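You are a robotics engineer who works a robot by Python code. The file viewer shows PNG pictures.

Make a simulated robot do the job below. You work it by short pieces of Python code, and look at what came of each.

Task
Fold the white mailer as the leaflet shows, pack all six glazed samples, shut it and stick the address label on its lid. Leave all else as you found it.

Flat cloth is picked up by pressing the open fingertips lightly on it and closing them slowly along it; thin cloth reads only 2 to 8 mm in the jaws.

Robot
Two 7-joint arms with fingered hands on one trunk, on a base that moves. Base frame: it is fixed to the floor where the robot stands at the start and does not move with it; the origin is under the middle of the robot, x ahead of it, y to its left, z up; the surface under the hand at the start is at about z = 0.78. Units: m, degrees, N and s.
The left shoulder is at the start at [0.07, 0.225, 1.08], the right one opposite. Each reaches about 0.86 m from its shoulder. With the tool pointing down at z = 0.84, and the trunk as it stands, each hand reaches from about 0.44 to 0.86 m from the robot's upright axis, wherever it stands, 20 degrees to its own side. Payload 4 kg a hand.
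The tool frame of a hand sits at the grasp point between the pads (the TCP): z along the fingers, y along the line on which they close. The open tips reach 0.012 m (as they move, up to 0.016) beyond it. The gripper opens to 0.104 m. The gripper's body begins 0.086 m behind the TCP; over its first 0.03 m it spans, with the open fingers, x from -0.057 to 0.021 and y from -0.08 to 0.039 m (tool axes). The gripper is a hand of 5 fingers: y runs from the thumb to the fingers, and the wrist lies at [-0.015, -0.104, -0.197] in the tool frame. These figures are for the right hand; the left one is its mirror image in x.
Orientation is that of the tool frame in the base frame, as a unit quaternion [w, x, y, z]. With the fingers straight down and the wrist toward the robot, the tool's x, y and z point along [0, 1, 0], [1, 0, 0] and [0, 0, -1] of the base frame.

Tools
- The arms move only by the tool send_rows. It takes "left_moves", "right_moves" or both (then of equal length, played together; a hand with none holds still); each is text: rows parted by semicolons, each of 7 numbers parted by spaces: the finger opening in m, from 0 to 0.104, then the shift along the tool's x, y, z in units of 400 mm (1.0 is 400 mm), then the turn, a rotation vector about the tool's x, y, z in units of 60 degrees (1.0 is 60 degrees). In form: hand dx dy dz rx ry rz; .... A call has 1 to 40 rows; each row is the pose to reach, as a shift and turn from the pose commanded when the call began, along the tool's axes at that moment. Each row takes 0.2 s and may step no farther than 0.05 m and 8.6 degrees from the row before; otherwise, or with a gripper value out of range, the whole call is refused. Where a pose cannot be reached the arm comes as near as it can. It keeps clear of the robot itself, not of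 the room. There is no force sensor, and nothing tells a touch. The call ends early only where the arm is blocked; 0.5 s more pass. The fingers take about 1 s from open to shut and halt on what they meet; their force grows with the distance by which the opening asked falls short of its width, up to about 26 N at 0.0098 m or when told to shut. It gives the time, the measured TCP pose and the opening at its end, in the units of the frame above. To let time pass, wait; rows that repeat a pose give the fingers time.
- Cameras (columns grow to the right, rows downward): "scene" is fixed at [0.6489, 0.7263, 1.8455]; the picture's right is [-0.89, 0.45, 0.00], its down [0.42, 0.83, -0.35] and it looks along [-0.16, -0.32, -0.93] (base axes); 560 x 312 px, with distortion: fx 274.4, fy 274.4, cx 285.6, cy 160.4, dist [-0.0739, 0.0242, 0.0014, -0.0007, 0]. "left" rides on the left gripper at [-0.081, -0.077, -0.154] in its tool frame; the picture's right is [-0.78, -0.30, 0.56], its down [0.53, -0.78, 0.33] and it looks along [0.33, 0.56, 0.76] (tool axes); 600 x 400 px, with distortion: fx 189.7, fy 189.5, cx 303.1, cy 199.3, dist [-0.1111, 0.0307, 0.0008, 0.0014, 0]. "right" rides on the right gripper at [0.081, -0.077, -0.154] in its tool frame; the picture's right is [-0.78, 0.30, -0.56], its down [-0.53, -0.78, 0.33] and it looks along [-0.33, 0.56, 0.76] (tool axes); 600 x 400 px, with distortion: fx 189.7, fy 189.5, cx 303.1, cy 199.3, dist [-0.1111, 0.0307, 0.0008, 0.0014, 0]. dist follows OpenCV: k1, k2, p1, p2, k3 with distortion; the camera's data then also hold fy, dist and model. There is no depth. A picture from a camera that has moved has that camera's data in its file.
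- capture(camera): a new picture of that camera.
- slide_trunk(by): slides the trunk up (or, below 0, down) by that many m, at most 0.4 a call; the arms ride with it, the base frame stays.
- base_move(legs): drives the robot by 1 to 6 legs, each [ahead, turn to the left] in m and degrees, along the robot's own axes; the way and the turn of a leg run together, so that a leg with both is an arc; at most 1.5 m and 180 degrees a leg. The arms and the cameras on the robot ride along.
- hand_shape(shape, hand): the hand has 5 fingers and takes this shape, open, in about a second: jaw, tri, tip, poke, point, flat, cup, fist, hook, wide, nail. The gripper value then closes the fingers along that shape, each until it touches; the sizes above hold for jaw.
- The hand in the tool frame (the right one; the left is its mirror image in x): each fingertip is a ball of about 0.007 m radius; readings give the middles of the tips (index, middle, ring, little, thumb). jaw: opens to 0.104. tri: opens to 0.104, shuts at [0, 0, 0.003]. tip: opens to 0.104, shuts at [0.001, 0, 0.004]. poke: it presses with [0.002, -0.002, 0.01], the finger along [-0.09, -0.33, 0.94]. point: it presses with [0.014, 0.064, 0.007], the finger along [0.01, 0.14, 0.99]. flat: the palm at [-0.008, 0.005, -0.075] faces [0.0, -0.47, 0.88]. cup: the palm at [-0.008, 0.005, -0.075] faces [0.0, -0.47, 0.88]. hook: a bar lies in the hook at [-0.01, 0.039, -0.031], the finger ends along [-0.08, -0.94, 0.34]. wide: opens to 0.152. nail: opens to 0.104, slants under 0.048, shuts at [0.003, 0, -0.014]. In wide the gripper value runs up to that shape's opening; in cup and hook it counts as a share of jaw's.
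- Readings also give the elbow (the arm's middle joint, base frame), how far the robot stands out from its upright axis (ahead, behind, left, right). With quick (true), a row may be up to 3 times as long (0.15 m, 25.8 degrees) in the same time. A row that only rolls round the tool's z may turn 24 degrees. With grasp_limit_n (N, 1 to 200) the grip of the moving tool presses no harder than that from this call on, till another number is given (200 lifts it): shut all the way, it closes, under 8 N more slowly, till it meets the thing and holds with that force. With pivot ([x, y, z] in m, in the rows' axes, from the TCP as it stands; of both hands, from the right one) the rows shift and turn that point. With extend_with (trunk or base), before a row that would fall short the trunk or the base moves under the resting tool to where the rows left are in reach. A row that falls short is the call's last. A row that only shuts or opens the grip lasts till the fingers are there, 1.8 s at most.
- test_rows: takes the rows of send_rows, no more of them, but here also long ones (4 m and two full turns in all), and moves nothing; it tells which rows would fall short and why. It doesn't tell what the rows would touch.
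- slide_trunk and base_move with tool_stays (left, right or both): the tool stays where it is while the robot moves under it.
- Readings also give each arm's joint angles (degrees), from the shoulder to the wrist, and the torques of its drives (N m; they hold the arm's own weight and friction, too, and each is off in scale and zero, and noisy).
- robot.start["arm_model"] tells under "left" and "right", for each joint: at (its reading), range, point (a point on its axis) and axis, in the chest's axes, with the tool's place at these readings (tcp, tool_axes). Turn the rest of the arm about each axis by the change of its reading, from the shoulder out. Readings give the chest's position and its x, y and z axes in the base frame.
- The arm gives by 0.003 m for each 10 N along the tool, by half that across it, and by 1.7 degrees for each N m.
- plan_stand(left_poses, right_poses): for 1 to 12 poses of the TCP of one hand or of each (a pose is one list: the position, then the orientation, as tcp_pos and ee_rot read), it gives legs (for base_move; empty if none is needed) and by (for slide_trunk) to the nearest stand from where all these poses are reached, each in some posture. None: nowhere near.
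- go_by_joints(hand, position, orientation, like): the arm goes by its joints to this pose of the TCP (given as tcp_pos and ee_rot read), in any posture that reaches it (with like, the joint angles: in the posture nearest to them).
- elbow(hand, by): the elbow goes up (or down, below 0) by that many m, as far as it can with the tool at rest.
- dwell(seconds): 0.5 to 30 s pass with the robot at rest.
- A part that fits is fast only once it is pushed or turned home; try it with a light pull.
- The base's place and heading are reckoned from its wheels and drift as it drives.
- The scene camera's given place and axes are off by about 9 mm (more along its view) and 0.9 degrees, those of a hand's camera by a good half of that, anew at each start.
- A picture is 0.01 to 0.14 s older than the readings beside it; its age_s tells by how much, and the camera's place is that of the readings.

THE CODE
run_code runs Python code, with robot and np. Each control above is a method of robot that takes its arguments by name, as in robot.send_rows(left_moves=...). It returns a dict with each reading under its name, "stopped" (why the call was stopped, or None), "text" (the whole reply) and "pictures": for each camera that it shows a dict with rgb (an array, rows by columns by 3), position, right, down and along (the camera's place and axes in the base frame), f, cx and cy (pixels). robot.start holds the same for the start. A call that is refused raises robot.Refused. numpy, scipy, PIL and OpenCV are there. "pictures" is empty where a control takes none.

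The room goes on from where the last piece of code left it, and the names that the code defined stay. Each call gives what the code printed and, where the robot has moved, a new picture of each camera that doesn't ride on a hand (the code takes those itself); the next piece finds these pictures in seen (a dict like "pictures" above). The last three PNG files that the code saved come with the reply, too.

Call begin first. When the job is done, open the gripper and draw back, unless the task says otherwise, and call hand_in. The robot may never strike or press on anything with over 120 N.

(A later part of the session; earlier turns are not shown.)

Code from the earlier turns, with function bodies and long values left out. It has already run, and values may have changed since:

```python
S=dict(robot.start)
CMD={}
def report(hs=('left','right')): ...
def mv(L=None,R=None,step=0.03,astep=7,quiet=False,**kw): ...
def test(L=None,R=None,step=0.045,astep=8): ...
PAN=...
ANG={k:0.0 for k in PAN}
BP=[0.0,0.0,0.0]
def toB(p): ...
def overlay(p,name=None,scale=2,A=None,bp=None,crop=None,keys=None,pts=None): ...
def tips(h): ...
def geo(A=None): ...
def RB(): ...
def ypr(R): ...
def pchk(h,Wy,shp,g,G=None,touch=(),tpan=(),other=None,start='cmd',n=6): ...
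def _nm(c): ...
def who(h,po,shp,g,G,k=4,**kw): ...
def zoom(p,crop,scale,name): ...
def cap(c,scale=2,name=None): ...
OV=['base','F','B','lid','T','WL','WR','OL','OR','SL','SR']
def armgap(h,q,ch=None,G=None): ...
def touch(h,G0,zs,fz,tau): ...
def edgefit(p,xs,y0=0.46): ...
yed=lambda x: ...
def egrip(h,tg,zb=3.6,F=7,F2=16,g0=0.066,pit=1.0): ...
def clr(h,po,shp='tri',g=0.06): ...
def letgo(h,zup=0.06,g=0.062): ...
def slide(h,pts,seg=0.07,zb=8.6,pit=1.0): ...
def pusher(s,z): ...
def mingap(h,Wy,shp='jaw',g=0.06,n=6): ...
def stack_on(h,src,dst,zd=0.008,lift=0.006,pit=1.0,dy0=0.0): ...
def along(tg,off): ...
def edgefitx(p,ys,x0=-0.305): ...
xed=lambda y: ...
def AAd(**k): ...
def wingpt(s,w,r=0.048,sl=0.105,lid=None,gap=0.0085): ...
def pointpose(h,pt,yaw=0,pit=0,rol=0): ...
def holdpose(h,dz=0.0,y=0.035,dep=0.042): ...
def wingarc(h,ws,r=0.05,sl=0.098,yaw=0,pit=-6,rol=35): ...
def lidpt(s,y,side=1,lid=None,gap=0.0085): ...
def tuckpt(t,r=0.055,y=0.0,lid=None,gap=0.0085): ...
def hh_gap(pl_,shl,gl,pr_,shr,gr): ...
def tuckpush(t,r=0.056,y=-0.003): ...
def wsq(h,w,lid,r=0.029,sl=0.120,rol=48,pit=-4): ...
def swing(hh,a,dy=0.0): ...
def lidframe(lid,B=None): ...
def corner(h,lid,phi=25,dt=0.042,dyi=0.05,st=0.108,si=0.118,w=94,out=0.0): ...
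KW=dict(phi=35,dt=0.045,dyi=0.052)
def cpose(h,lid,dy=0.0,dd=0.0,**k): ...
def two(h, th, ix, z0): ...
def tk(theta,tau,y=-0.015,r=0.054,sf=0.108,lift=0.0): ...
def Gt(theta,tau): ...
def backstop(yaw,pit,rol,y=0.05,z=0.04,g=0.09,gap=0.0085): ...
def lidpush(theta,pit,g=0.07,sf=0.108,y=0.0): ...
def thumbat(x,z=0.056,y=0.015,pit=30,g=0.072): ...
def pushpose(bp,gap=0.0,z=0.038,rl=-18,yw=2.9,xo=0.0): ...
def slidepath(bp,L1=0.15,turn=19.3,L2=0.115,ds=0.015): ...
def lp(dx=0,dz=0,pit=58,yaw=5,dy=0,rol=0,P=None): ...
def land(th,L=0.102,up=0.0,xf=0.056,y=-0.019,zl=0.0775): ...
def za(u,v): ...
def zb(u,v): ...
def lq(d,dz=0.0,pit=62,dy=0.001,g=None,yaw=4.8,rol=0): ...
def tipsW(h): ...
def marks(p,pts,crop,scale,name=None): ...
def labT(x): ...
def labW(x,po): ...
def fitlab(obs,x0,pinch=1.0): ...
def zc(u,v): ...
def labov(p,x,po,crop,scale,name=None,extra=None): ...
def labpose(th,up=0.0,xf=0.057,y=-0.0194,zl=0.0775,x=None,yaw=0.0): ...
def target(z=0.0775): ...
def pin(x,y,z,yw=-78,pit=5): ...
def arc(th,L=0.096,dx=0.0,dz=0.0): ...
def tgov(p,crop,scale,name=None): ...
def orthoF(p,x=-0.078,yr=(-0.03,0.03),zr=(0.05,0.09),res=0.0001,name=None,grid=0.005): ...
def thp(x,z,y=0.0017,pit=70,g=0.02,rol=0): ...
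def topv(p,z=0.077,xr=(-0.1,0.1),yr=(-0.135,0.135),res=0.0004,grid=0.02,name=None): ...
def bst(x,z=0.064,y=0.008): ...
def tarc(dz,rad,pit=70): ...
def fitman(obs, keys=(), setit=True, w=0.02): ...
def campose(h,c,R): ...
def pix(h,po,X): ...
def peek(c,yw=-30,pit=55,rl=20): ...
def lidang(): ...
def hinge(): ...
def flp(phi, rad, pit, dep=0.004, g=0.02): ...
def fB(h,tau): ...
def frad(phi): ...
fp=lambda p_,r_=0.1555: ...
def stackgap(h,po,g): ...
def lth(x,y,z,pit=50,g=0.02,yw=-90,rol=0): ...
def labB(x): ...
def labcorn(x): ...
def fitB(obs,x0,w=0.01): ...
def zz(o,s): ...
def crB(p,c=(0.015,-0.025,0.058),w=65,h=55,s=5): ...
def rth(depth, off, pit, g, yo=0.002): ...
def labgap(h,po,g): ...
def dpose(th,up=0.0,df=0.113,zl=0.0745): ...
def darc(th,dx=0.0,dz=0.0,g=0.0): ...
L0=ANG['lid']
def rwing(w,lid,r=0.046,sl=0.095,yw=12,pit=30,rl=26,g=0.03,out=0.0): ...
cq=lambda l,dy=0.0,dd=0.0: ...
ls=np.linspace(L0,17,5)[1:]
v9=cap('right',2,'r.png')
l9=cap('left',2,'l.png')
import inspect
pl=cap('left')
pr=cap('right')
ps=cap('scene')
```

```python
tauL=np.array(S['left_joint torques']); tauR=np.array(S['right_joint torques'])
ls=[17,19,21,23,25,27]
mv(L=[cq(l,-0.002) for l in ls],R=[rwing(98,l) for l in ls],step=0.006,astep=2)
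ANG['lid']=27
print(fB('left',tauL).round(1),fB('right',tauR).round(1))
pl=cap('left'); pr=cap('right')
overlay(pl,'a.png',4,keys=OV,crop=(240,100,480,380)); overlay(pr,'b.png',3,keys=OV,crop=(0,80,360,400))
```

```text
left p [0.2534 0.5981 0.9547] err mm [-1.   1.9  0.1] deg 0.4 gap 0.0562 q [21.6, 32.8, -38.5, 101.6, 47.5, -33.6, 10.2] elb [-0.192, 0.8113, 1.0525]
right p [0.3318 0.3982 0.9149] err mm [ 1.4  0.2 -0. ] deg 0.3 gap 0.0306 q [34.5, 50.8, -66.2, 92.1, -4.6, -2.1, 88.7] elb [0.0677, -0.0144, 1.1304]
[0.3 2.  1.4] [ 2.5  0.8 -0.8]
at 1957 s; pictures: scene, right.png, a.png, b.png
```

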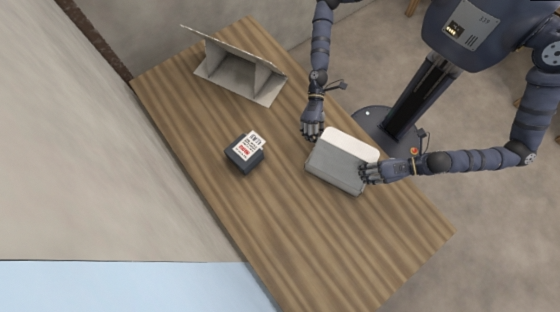

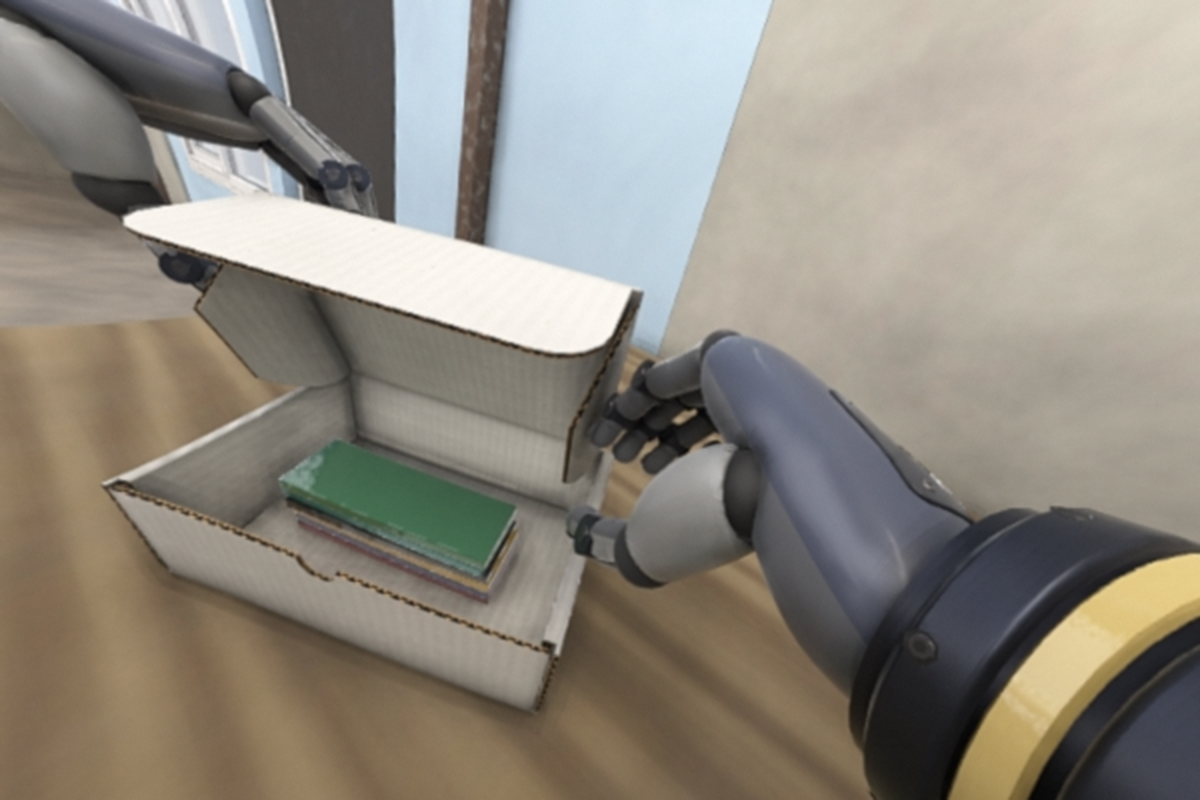

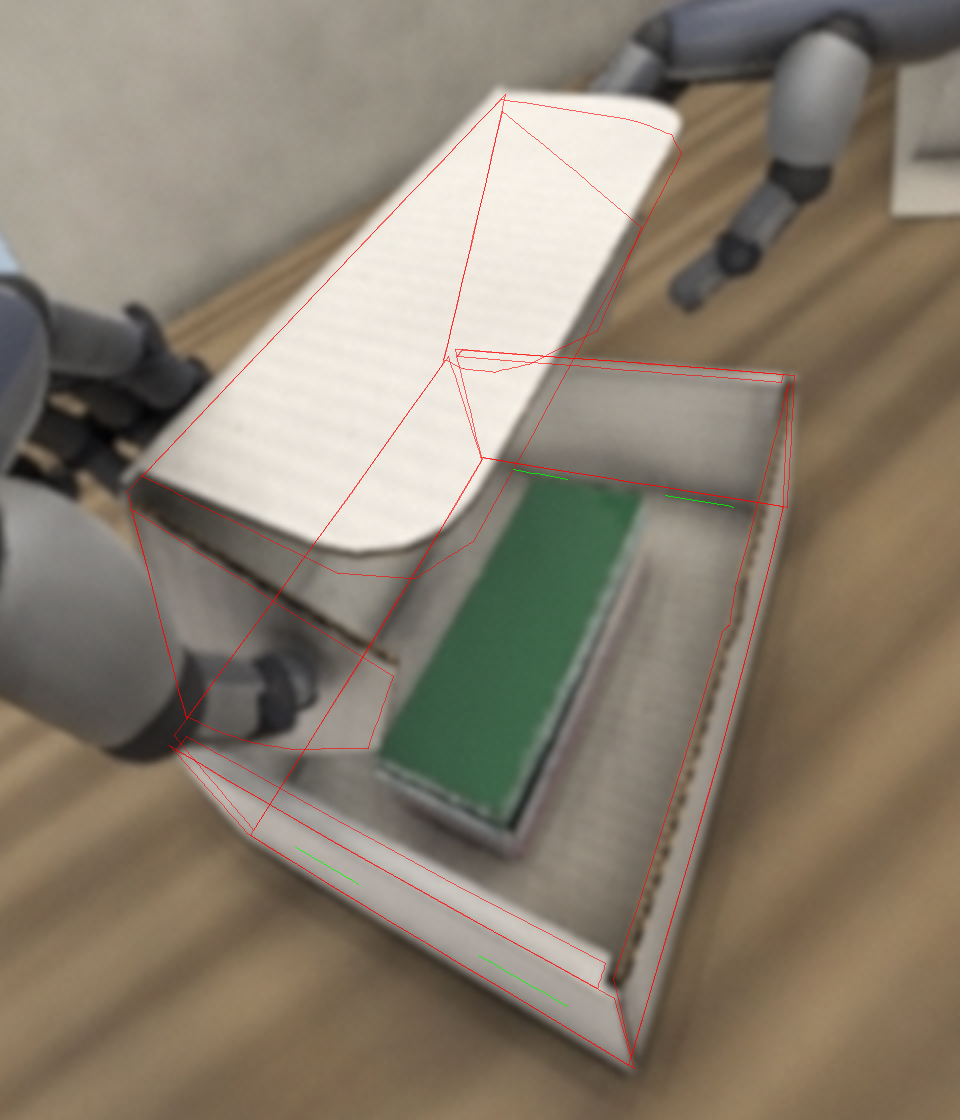

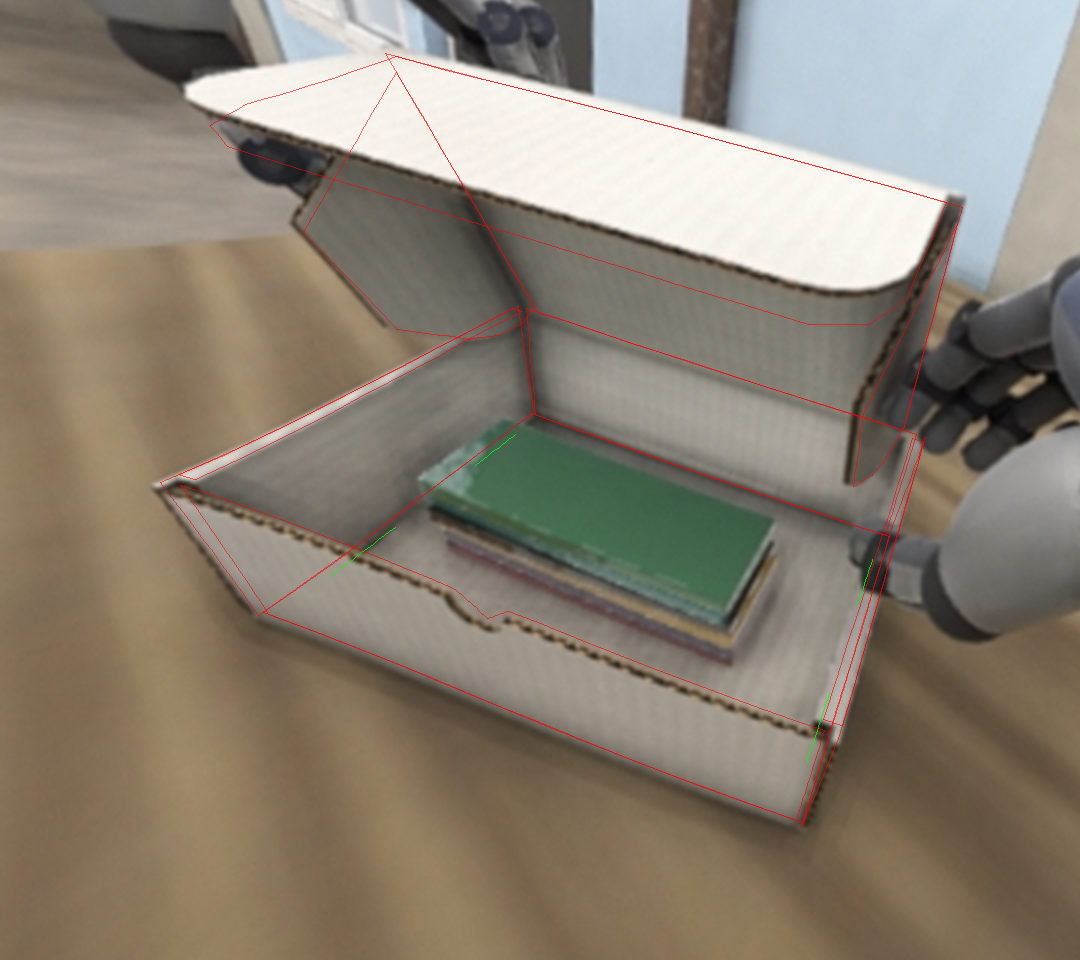

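```python
ls=[29,31,33,35,37,39,41]
mv(L=[cq(l,-0.002) for l in ls],R=[rwing(97,l) for l in ls],step=0.006,astep=2)
ANG['lid']=41
print(fB('left',tauL).round(1),fB('right',tauR).round(1))
pl=cap('left'); pr=cap('right')
overlay(pl,'a.png',4,keys=OV,crop=(240,60,480,380)); overlay(pr,'b.png',3,keys=OV,crop=(0,60,360,400))
```

```text
left p [0.236  0.5856 0.9384] err mm [0.1 1.  1.5] deg 0.2 gap 0.0536 q [11.3, 30.7, -36.4, 105.2, 31.7, -22.9, 6.7] elb [-0.2345, 0.7912, 1.0289]
right p [0.3204 0.3905 0.893 ] err mm [ 1.3  0.5 -0.2] deg 0.3 gap 0.0308 q [28.5, 49.6, -61.5, 90.9, -6.5, -0.3, 86.6] elb [0.0517, -0.0117, 1.1144]
[ 7.6 -5.8 -2. ] [ 3.8  1.  -1. ]
at 1959 s; pictures: scene, right.png, a.png, b.png
```

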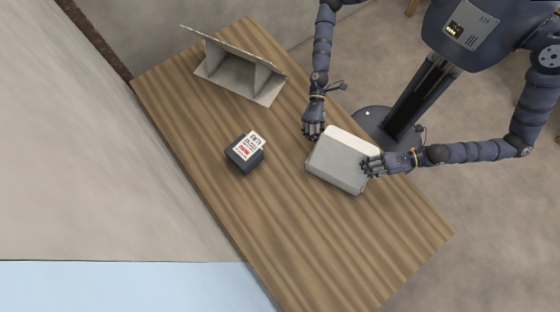

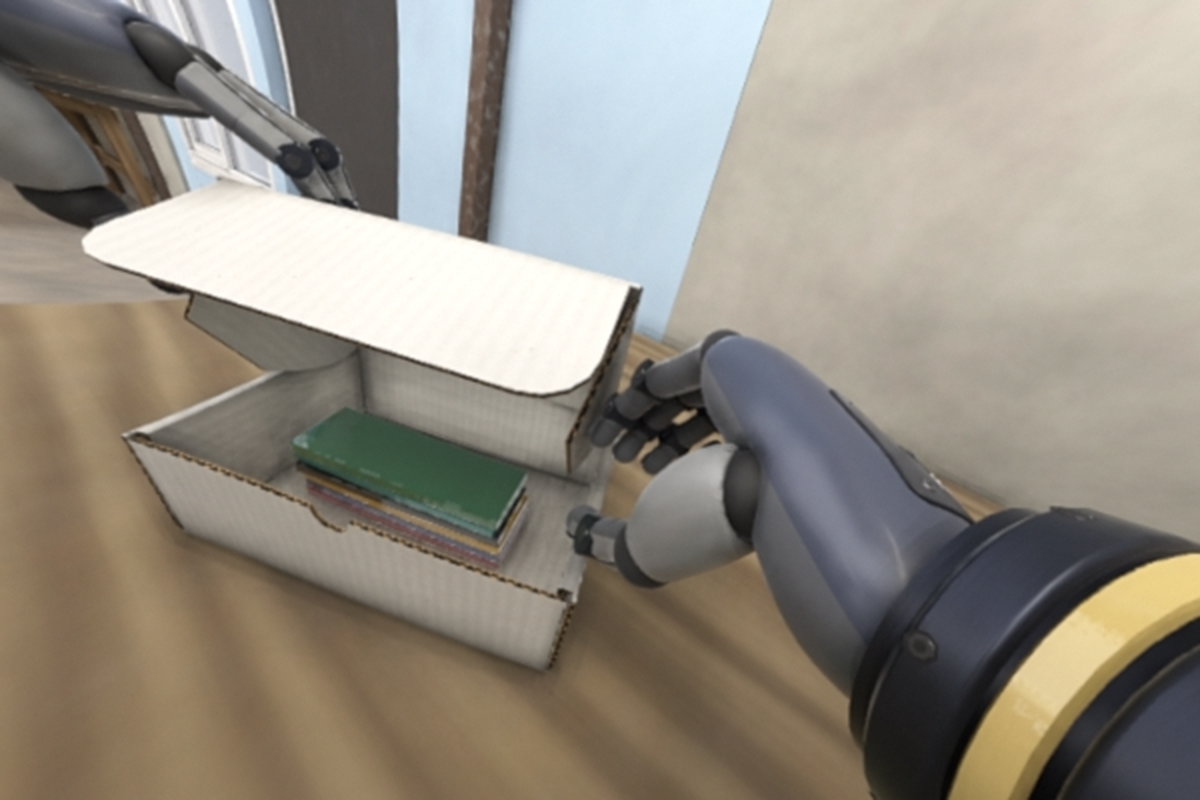

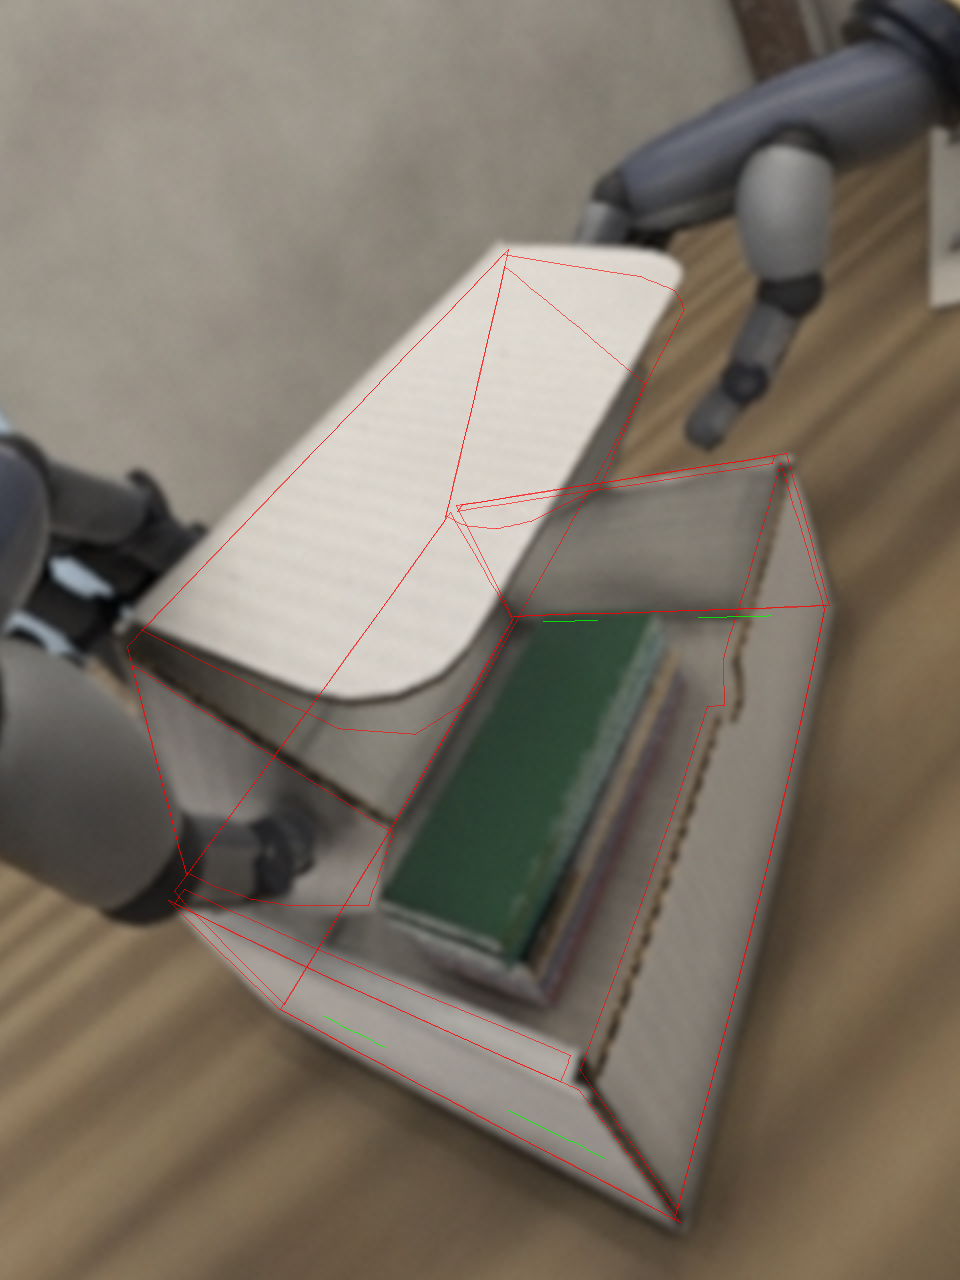

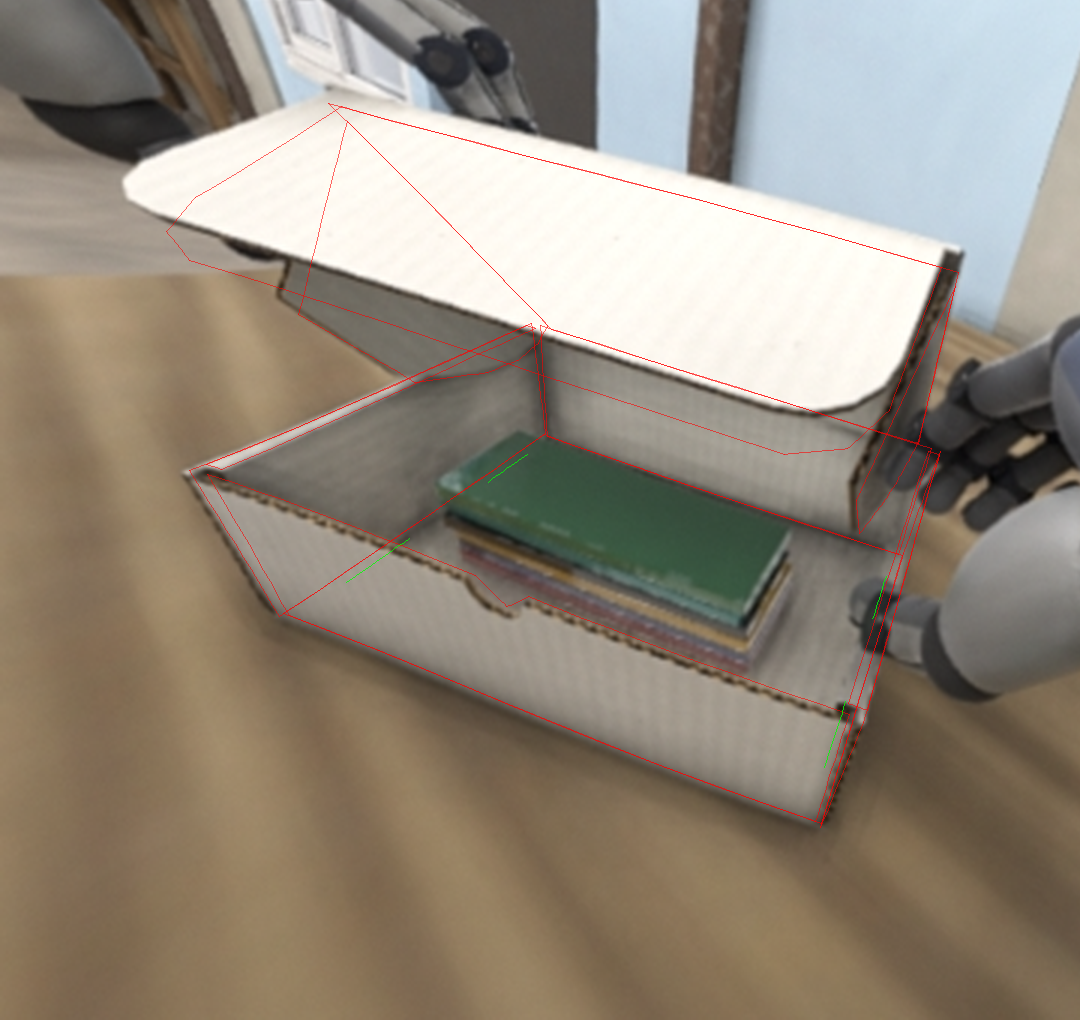

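```python
zoom(pr,(70,120,220,220),7,'a.png'); zoom(pl,(265,220,385,330),8,'b.png'); zoom(pr,(250,180,330,300),7,'c.png')
```

```text
at 1959 s; pictures: a.png, b.png, c.png
```

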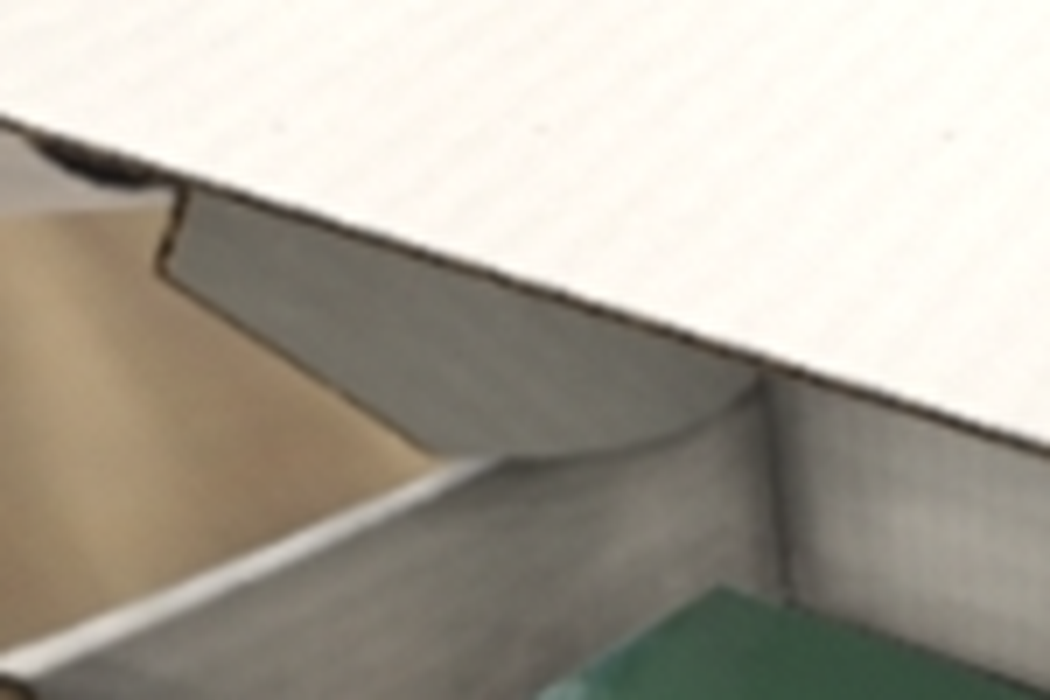

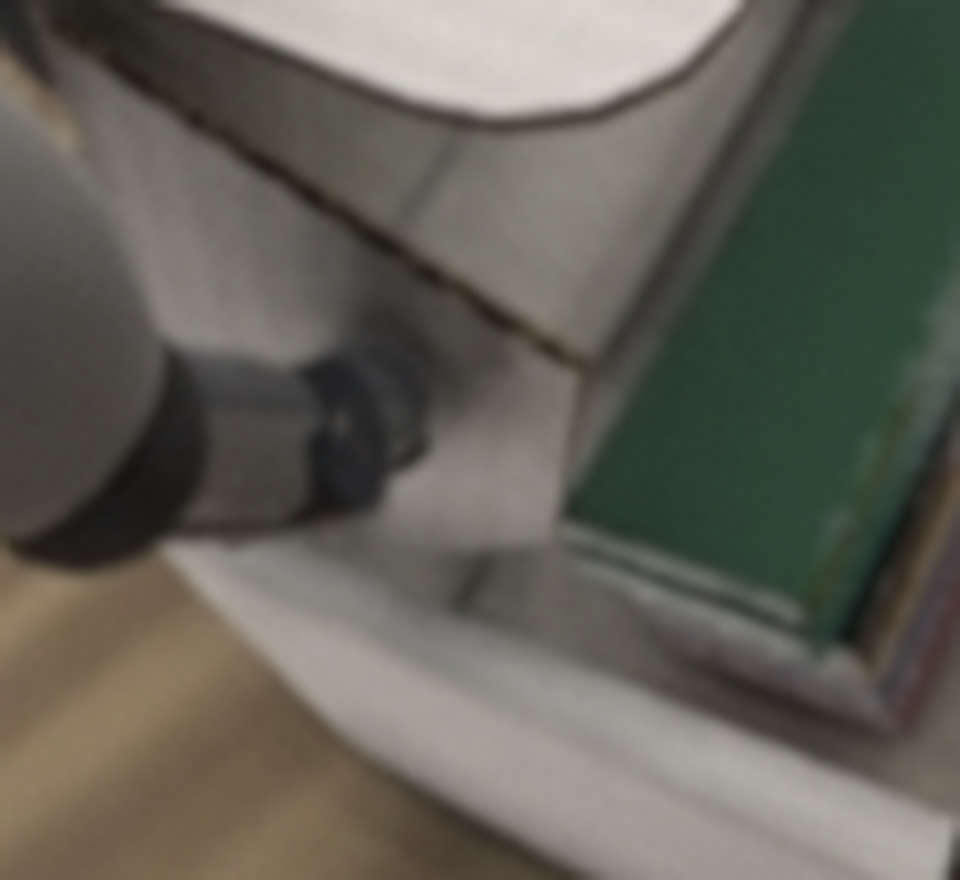

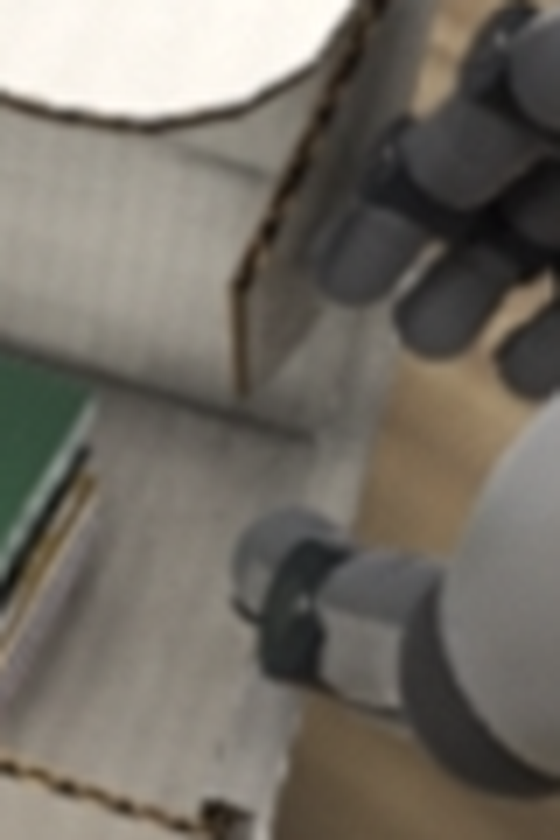

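```python
print(tips('left').round(1)); print(tips('right').round(1))
print(PAN['T'][3]); print(PAN['WL'][3]); print(PAN['lid'][3])
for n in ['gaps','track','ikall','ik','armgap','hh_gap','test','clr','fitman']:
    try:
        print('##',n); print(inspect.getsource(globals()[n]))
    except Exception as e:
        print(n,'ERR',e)
for th,ta in [(38,72),(45,80),(50,90),(55,100),(60,105),(66,105)]:
    p_,R_,g_=tk(th,ta); print(th,ta,(toB(p_)*1000).round(0),np.round(ypr(R_),1),round(g_,4))
```

```text
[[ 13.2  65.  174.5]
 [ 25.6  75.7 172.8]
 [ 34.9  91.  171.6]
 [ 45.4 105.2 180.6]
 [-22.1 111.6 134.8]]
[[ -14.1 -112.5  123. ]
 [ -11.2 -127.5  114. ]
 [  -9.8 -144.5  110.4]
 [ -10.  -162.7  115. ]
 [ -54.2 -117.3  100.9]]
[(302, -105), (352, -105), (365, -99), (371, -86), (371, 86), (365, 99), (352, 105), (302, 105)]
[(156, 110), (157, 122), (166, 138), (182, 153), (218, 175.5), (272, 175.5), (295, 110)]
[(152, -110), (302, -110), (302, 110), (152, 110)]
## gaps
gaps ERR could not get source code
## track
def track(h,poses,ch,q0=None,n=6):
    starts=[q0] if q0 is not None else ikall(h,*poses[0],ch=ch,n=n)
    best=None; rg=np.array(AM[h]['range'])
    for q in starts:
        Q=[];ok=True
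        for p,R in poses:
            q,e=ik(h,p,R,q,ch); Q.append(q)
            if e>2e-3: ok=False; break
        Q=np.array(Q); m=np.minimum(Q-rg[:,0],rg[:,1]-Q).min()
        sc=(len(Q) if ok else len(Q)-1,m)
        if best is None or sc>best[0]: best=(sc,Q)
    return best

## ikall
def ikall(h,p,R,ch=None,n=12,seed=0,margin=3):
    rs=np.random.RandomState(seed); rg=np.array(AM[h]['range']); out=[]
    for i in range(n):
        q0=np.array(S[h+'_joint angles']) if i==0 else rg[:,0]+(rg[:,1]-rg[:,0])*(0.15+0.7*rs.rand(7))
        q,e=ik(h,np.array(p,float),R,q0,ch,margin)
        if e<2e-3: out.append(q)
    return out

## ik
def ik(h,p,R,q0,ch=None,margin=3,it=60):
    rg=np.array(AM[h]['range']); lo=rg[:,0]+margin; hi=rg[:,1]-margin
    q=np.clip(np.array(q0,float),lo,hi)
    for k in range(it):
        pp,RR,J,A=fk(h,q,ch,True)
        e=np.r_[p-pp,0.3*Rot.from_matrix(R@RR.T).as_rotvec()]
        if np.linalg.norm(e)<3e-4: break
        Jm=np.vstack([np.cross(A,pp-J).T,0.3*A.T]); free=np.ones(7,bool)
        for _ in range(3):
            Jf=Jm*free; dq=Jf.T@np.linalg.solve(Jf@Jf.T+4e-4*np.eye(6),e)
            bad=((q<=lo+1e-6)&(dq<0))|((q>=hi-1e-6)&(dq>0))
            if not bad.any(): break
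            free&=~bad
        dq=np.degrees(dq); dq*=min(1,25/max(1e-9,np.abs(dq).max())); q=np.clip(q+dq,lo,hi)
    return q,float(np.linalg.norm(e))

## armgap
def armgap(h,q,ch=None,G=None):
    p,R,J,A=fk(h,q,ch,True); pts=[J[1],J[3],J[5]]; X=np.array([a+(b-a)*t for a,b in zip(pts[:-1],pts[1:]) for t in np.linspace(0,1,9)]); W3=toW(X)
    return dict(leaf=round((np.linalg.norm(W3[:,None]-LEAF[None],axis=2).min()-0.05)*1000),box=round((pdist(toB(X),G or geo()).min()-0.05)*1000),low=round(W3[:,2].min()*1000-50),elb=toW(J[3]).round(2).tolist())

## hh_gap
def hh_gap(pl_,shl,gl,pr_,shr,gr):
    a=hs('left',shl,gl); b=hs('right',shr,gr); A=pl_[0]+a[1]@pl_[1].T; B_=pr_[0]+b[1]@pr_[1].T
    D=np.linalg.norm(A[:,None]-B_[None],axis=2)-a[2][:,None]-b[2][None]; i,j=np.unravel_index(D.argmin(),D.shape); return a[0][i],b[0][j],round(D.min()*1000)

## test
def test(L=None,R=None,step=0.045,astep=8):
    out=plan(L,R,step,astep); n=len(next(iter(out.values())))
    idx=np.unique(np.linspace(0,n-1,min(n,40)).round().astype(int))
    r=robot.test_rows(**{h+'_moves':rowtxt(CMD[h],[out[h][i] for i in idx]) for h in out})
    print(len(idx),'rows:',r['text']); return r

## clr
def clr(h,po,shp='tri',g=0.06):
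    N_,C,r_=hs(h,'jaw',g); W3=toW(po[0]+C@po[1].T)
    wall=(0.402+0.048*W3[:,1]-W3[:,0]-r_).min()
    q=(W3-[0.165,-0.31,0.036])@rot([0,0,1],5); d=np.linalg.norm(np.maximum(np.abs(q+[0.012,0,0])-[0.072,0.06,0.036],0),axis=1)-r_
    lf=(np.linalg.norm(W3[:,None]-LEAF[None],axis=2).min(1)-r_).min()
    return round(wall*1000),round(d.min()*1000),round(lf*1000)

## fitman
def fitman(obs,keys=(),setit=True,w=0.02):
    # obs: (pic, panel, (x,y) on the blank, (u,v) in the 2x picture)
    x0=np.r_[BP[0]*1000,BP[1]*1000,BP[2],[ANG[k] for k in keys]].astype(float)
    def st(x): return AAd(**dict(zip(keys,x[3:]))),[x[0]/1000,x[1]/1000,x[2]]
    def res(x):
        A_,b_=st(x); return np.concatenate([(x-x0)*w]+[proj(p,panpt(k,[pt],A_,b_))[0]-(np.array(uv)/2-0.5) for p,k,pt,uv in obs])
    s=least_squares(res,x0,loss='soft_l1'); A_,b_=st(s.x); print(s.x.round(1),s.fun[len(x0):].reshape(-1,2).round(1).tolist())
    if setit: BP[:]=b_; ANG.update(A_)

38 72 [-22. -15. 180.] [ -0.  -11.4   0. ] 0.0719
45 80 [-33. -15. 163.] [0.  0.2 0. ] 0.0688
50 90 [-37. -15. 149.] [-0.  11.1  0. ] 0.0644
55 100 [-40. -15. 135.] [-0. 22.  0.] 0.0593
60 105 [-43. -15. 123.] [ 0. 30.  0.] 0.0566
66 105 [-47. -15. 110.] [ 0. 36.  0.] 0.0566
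at 1959 s; pictures: none, as the robot has not moved
```

```python
ANG['lid']=39; ANG['T']=74
G=geo()
p0,R0_,g0=CMD['right']
print(clr('right',(p0,R0_),'jaw',g0), armgap('right',S['right_joint angles']))
def offB(po,d,g=None): return (po[0]+RB()@np.array(d,float),po[1],po[2] if g is None else g)
w1=offB(CMD['right'],[0,-0.014,0.004]); w2=offB(CMD['right'],[-0.03,-0.016,0.06]); w3=offB(CMD['right'],[-0.05,0.02,0.125],0.07)
t0=tk(42,76,y=-0.03); tpre=(t0[0]-t0[1][:,2]*0.05,t0[1],0.1)
Wy=[w1,w2,w3,tpre]
pchk('right',[w[:2] for w in Wy],'jaw',0.05,G)
for w in Wy: print(clr('right',w[:2],'jaw',w[2]), hh_gap(CMD['left'],'jaw',CMD['left'][2],w,'jaw',w[2]), who('right',w[:2],'jaw',w[2],G))
r=test(R=Wy+[t0,tk(50,90,y=-0.03),tk(60,105,y=-0.03),tk(68,105,y=-0.03)])
```

```text
(430, 142, 133) {'leaf': 121, 'box': 138, 'low': 164, 'elb': [-0.44, -0.49, 0.33]}
gaps ['itip 2', 'itip 13', 'itip 12', 'mtip 14']
(425, 135, 120) ('itip', 'itip', 182) {'itip': 14, 'i2': 15, 'ttip': 21, 'i1': 21}
(452, 182, 135) ('itip', 'itip', 185) {'itip': 14, 'i2': 16, 'i1': 29, 'mtip': 31}
(476, 246, 191) ('i1', 'itip', 166) {'rtip': 51, 'mtip': 53, 'r2': 56, 'm2': 57}
(425, 249, 335) ('i2', 'itip', 79) {'mtip': 33, 'itip': 33, 'rtip': 36, 'i2': 37}
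20 rows: every row is in reach
right fingertips at the last pose, as now bent (base frame): [[0.276, 0.475, 0.898], [0.285, 0.461, 0.897], [0.292, 0.445, 0.9], [0.295, 0.43, 0.911], [0.249, 0.451, 0.87]]
at 1959 s; pictures: scene
```

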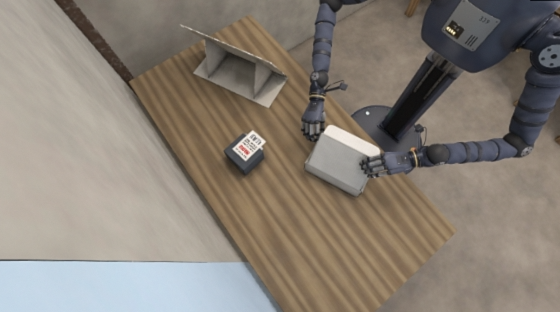

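```python
for w in [t0,tk(50,90,y=-0.03)]: print(hh_gap(CMD['left'],'jaw',CMD['left'][2],w,'jaw',w[2]))
mv(R=[w1],step=0.005)
mv(R=[w2,w3],step=0.02)
pl=cap('left'); pr=cap('right')
overlay(pl,'a.png',4,keys=OV,crop=(240,60,480,380)); overlay(pr,'b.png',2,keys=OV)
```

```text
('itip', 'i2', 72)
('itip', 'i1', 71)
right p [0.328  0.3772 0.8963] err mm [ 1.4 -0.9 -0.9] deg 0.3 gap 0.0303 q [29.7, 51.4, -62.2, 90.1, -5.6, 1.7, 87.2] elb [0.0557, -0.0161, 1.1217]
right p [0.269  0.3828 1.0182] err mm [2.8 2.4 0. ] deg 0.3 gap 0.068 q [41.2, 66.5, -70.8, 118.7, 0.1, -15.5, 93.0] elb [0.0539, -0.069, 1.2004]
at 1962 s; pictures: scene, right.png, a.png, b.png
```

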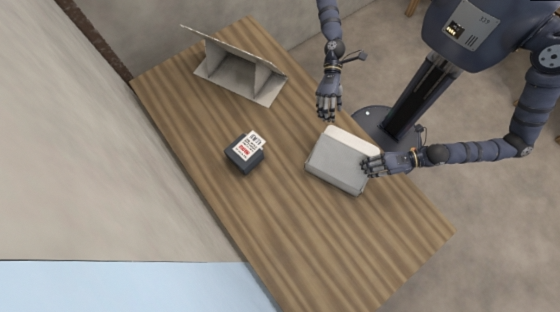

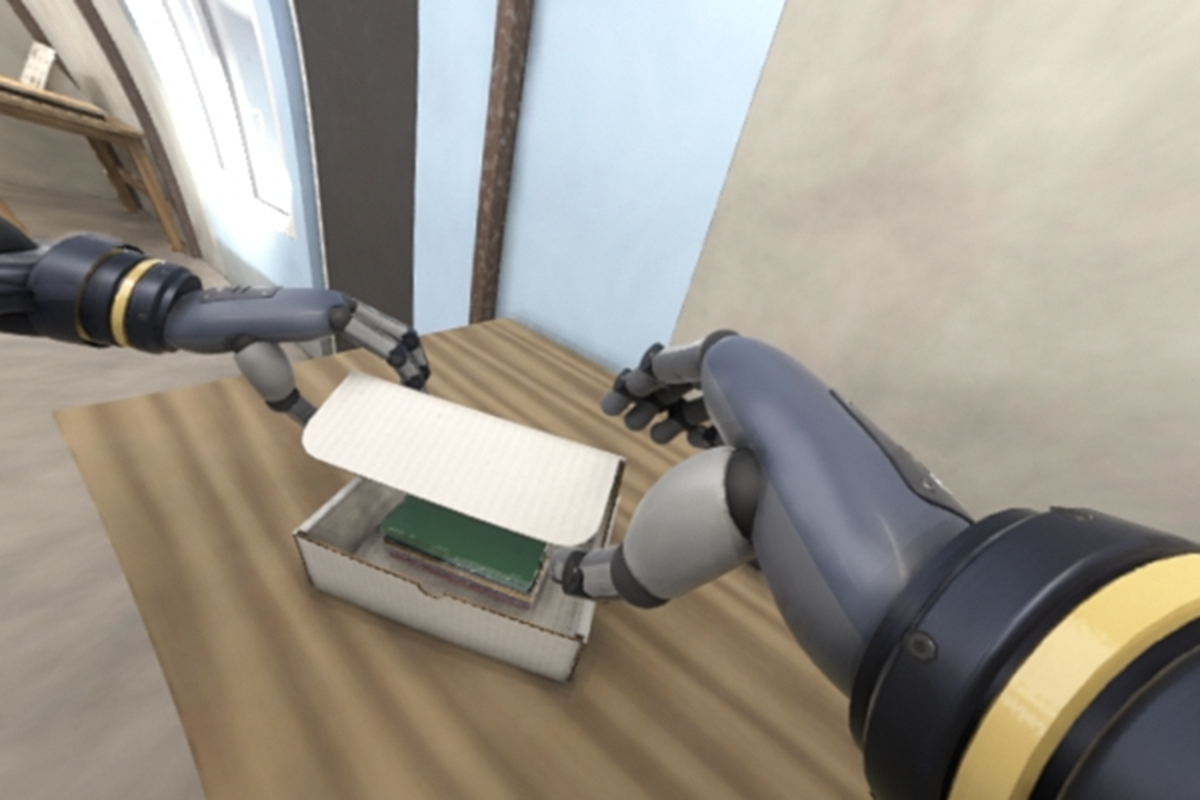

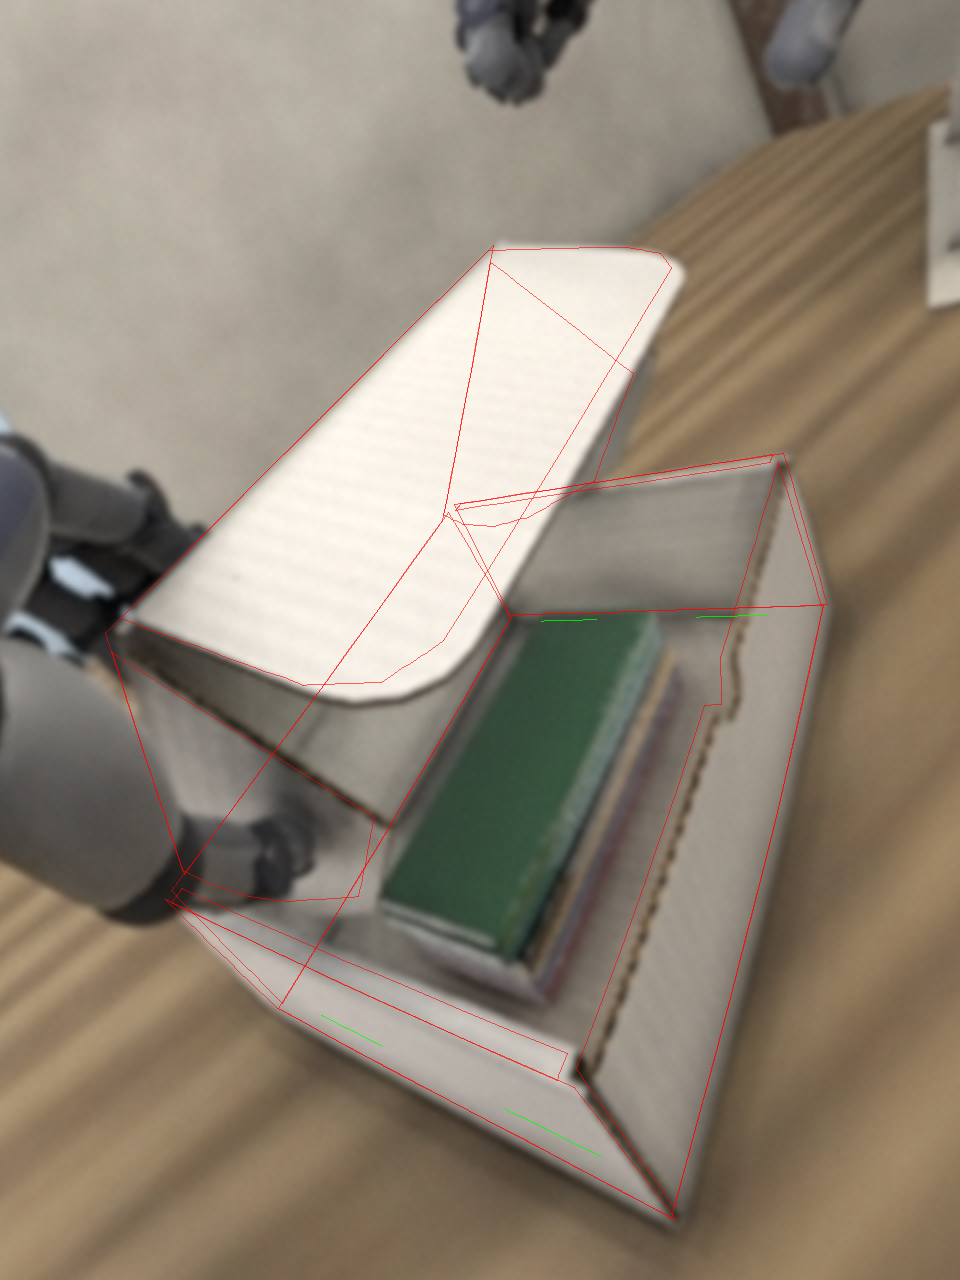

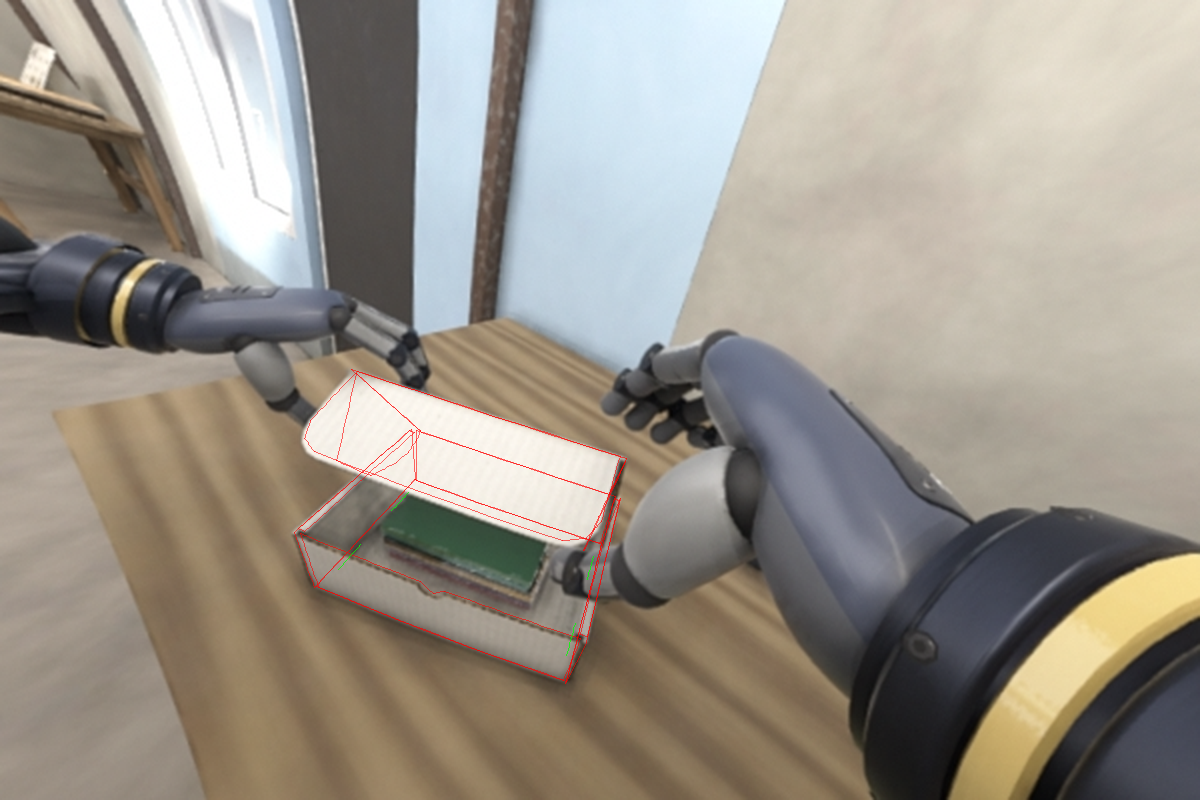

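```python
mv(L=[cq(l,-0.001) for l in (43,45)],step=0.006,astep=2)
ANG['lid']=43.5; ANG['T']=75; G=geo()
t0=tk(41,75,y=-0.025,lift=0.006); tpre=(t0[0]-t0[1][:,2]*0.05,t0[1],0.1); t0w=(t0[0],t0[1],t0[2])
pchk('right',[tpre[:2],t0[:2]],'jaw',t0[2],G); print(t0[2],hh_gap(CMD['left'],'jaw',CMD['left'][2],t0,'jaw',t0[2]))
r=test(R=[tpre,t0w])
if 'every row' in r['text']:
    mv(R=[tpre],step=0.025); mv(R=[t0w],step=0.01)
pl=cap('left'); pr=cap('right')
overlay(pl,'a.png',3,keys=OV,crop=(220,0,560,380)); overlay(pr,'b.png',2,keys=OV)
print(tips('right').round(1))
```

```text
left p [0.2301 0.5842 0.933 ] err mm [-0.7  1.6  2.1] deg 0.2 gap 0.054 q [8.2, 30.0, -35.9, 105.2, 27.9, -18.7, 4.7] elb [-0.2423, 0.7834, 1.0267]
gaps ['mtip 36', 'mtip 5']
0.07809998554998916 ('itip', 'itip', 69)
8 rows: every row is in reach
right fingertips at the last pose, as now bent (base frame): [[0.31, 0.502, 0.949], [0.319, 0.488, 0.949], [0.329, 0.474, 0.953], [0.339, 0.464, 0.965], [0.242, 0.452, 0.961]]
right p [0.2838 0.4802 1.0072] err mm [1.1 2.4 0.2] deg 0.6 gap 0.0958 q [81.8, 31.0, -96.0, 101.0, 54.8, -66.2, 63.0] elb [0.1917, 0.1206, 1.2689]
right p [0.2796 0.4747 0.9575] err mm [2.1 0.2 0.1] deg 0.4 gap 0.0787 q [77.6, 30.9, -99.0, 99.6, 49.1, -62.0, 65.4] elb [0.1908, 0.1234, 1.2406]
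[[ 20.5 -19.3 167.1]
 [ 20.7 -37.7 167.9]
 [ 21.6 -53.4 171.4]
 [ 21.7 -67.6 184.6]
 [-71.3 -25.7 180.6]]
at 1966 s; pictures: scene, right.png, a.png, b.png
```

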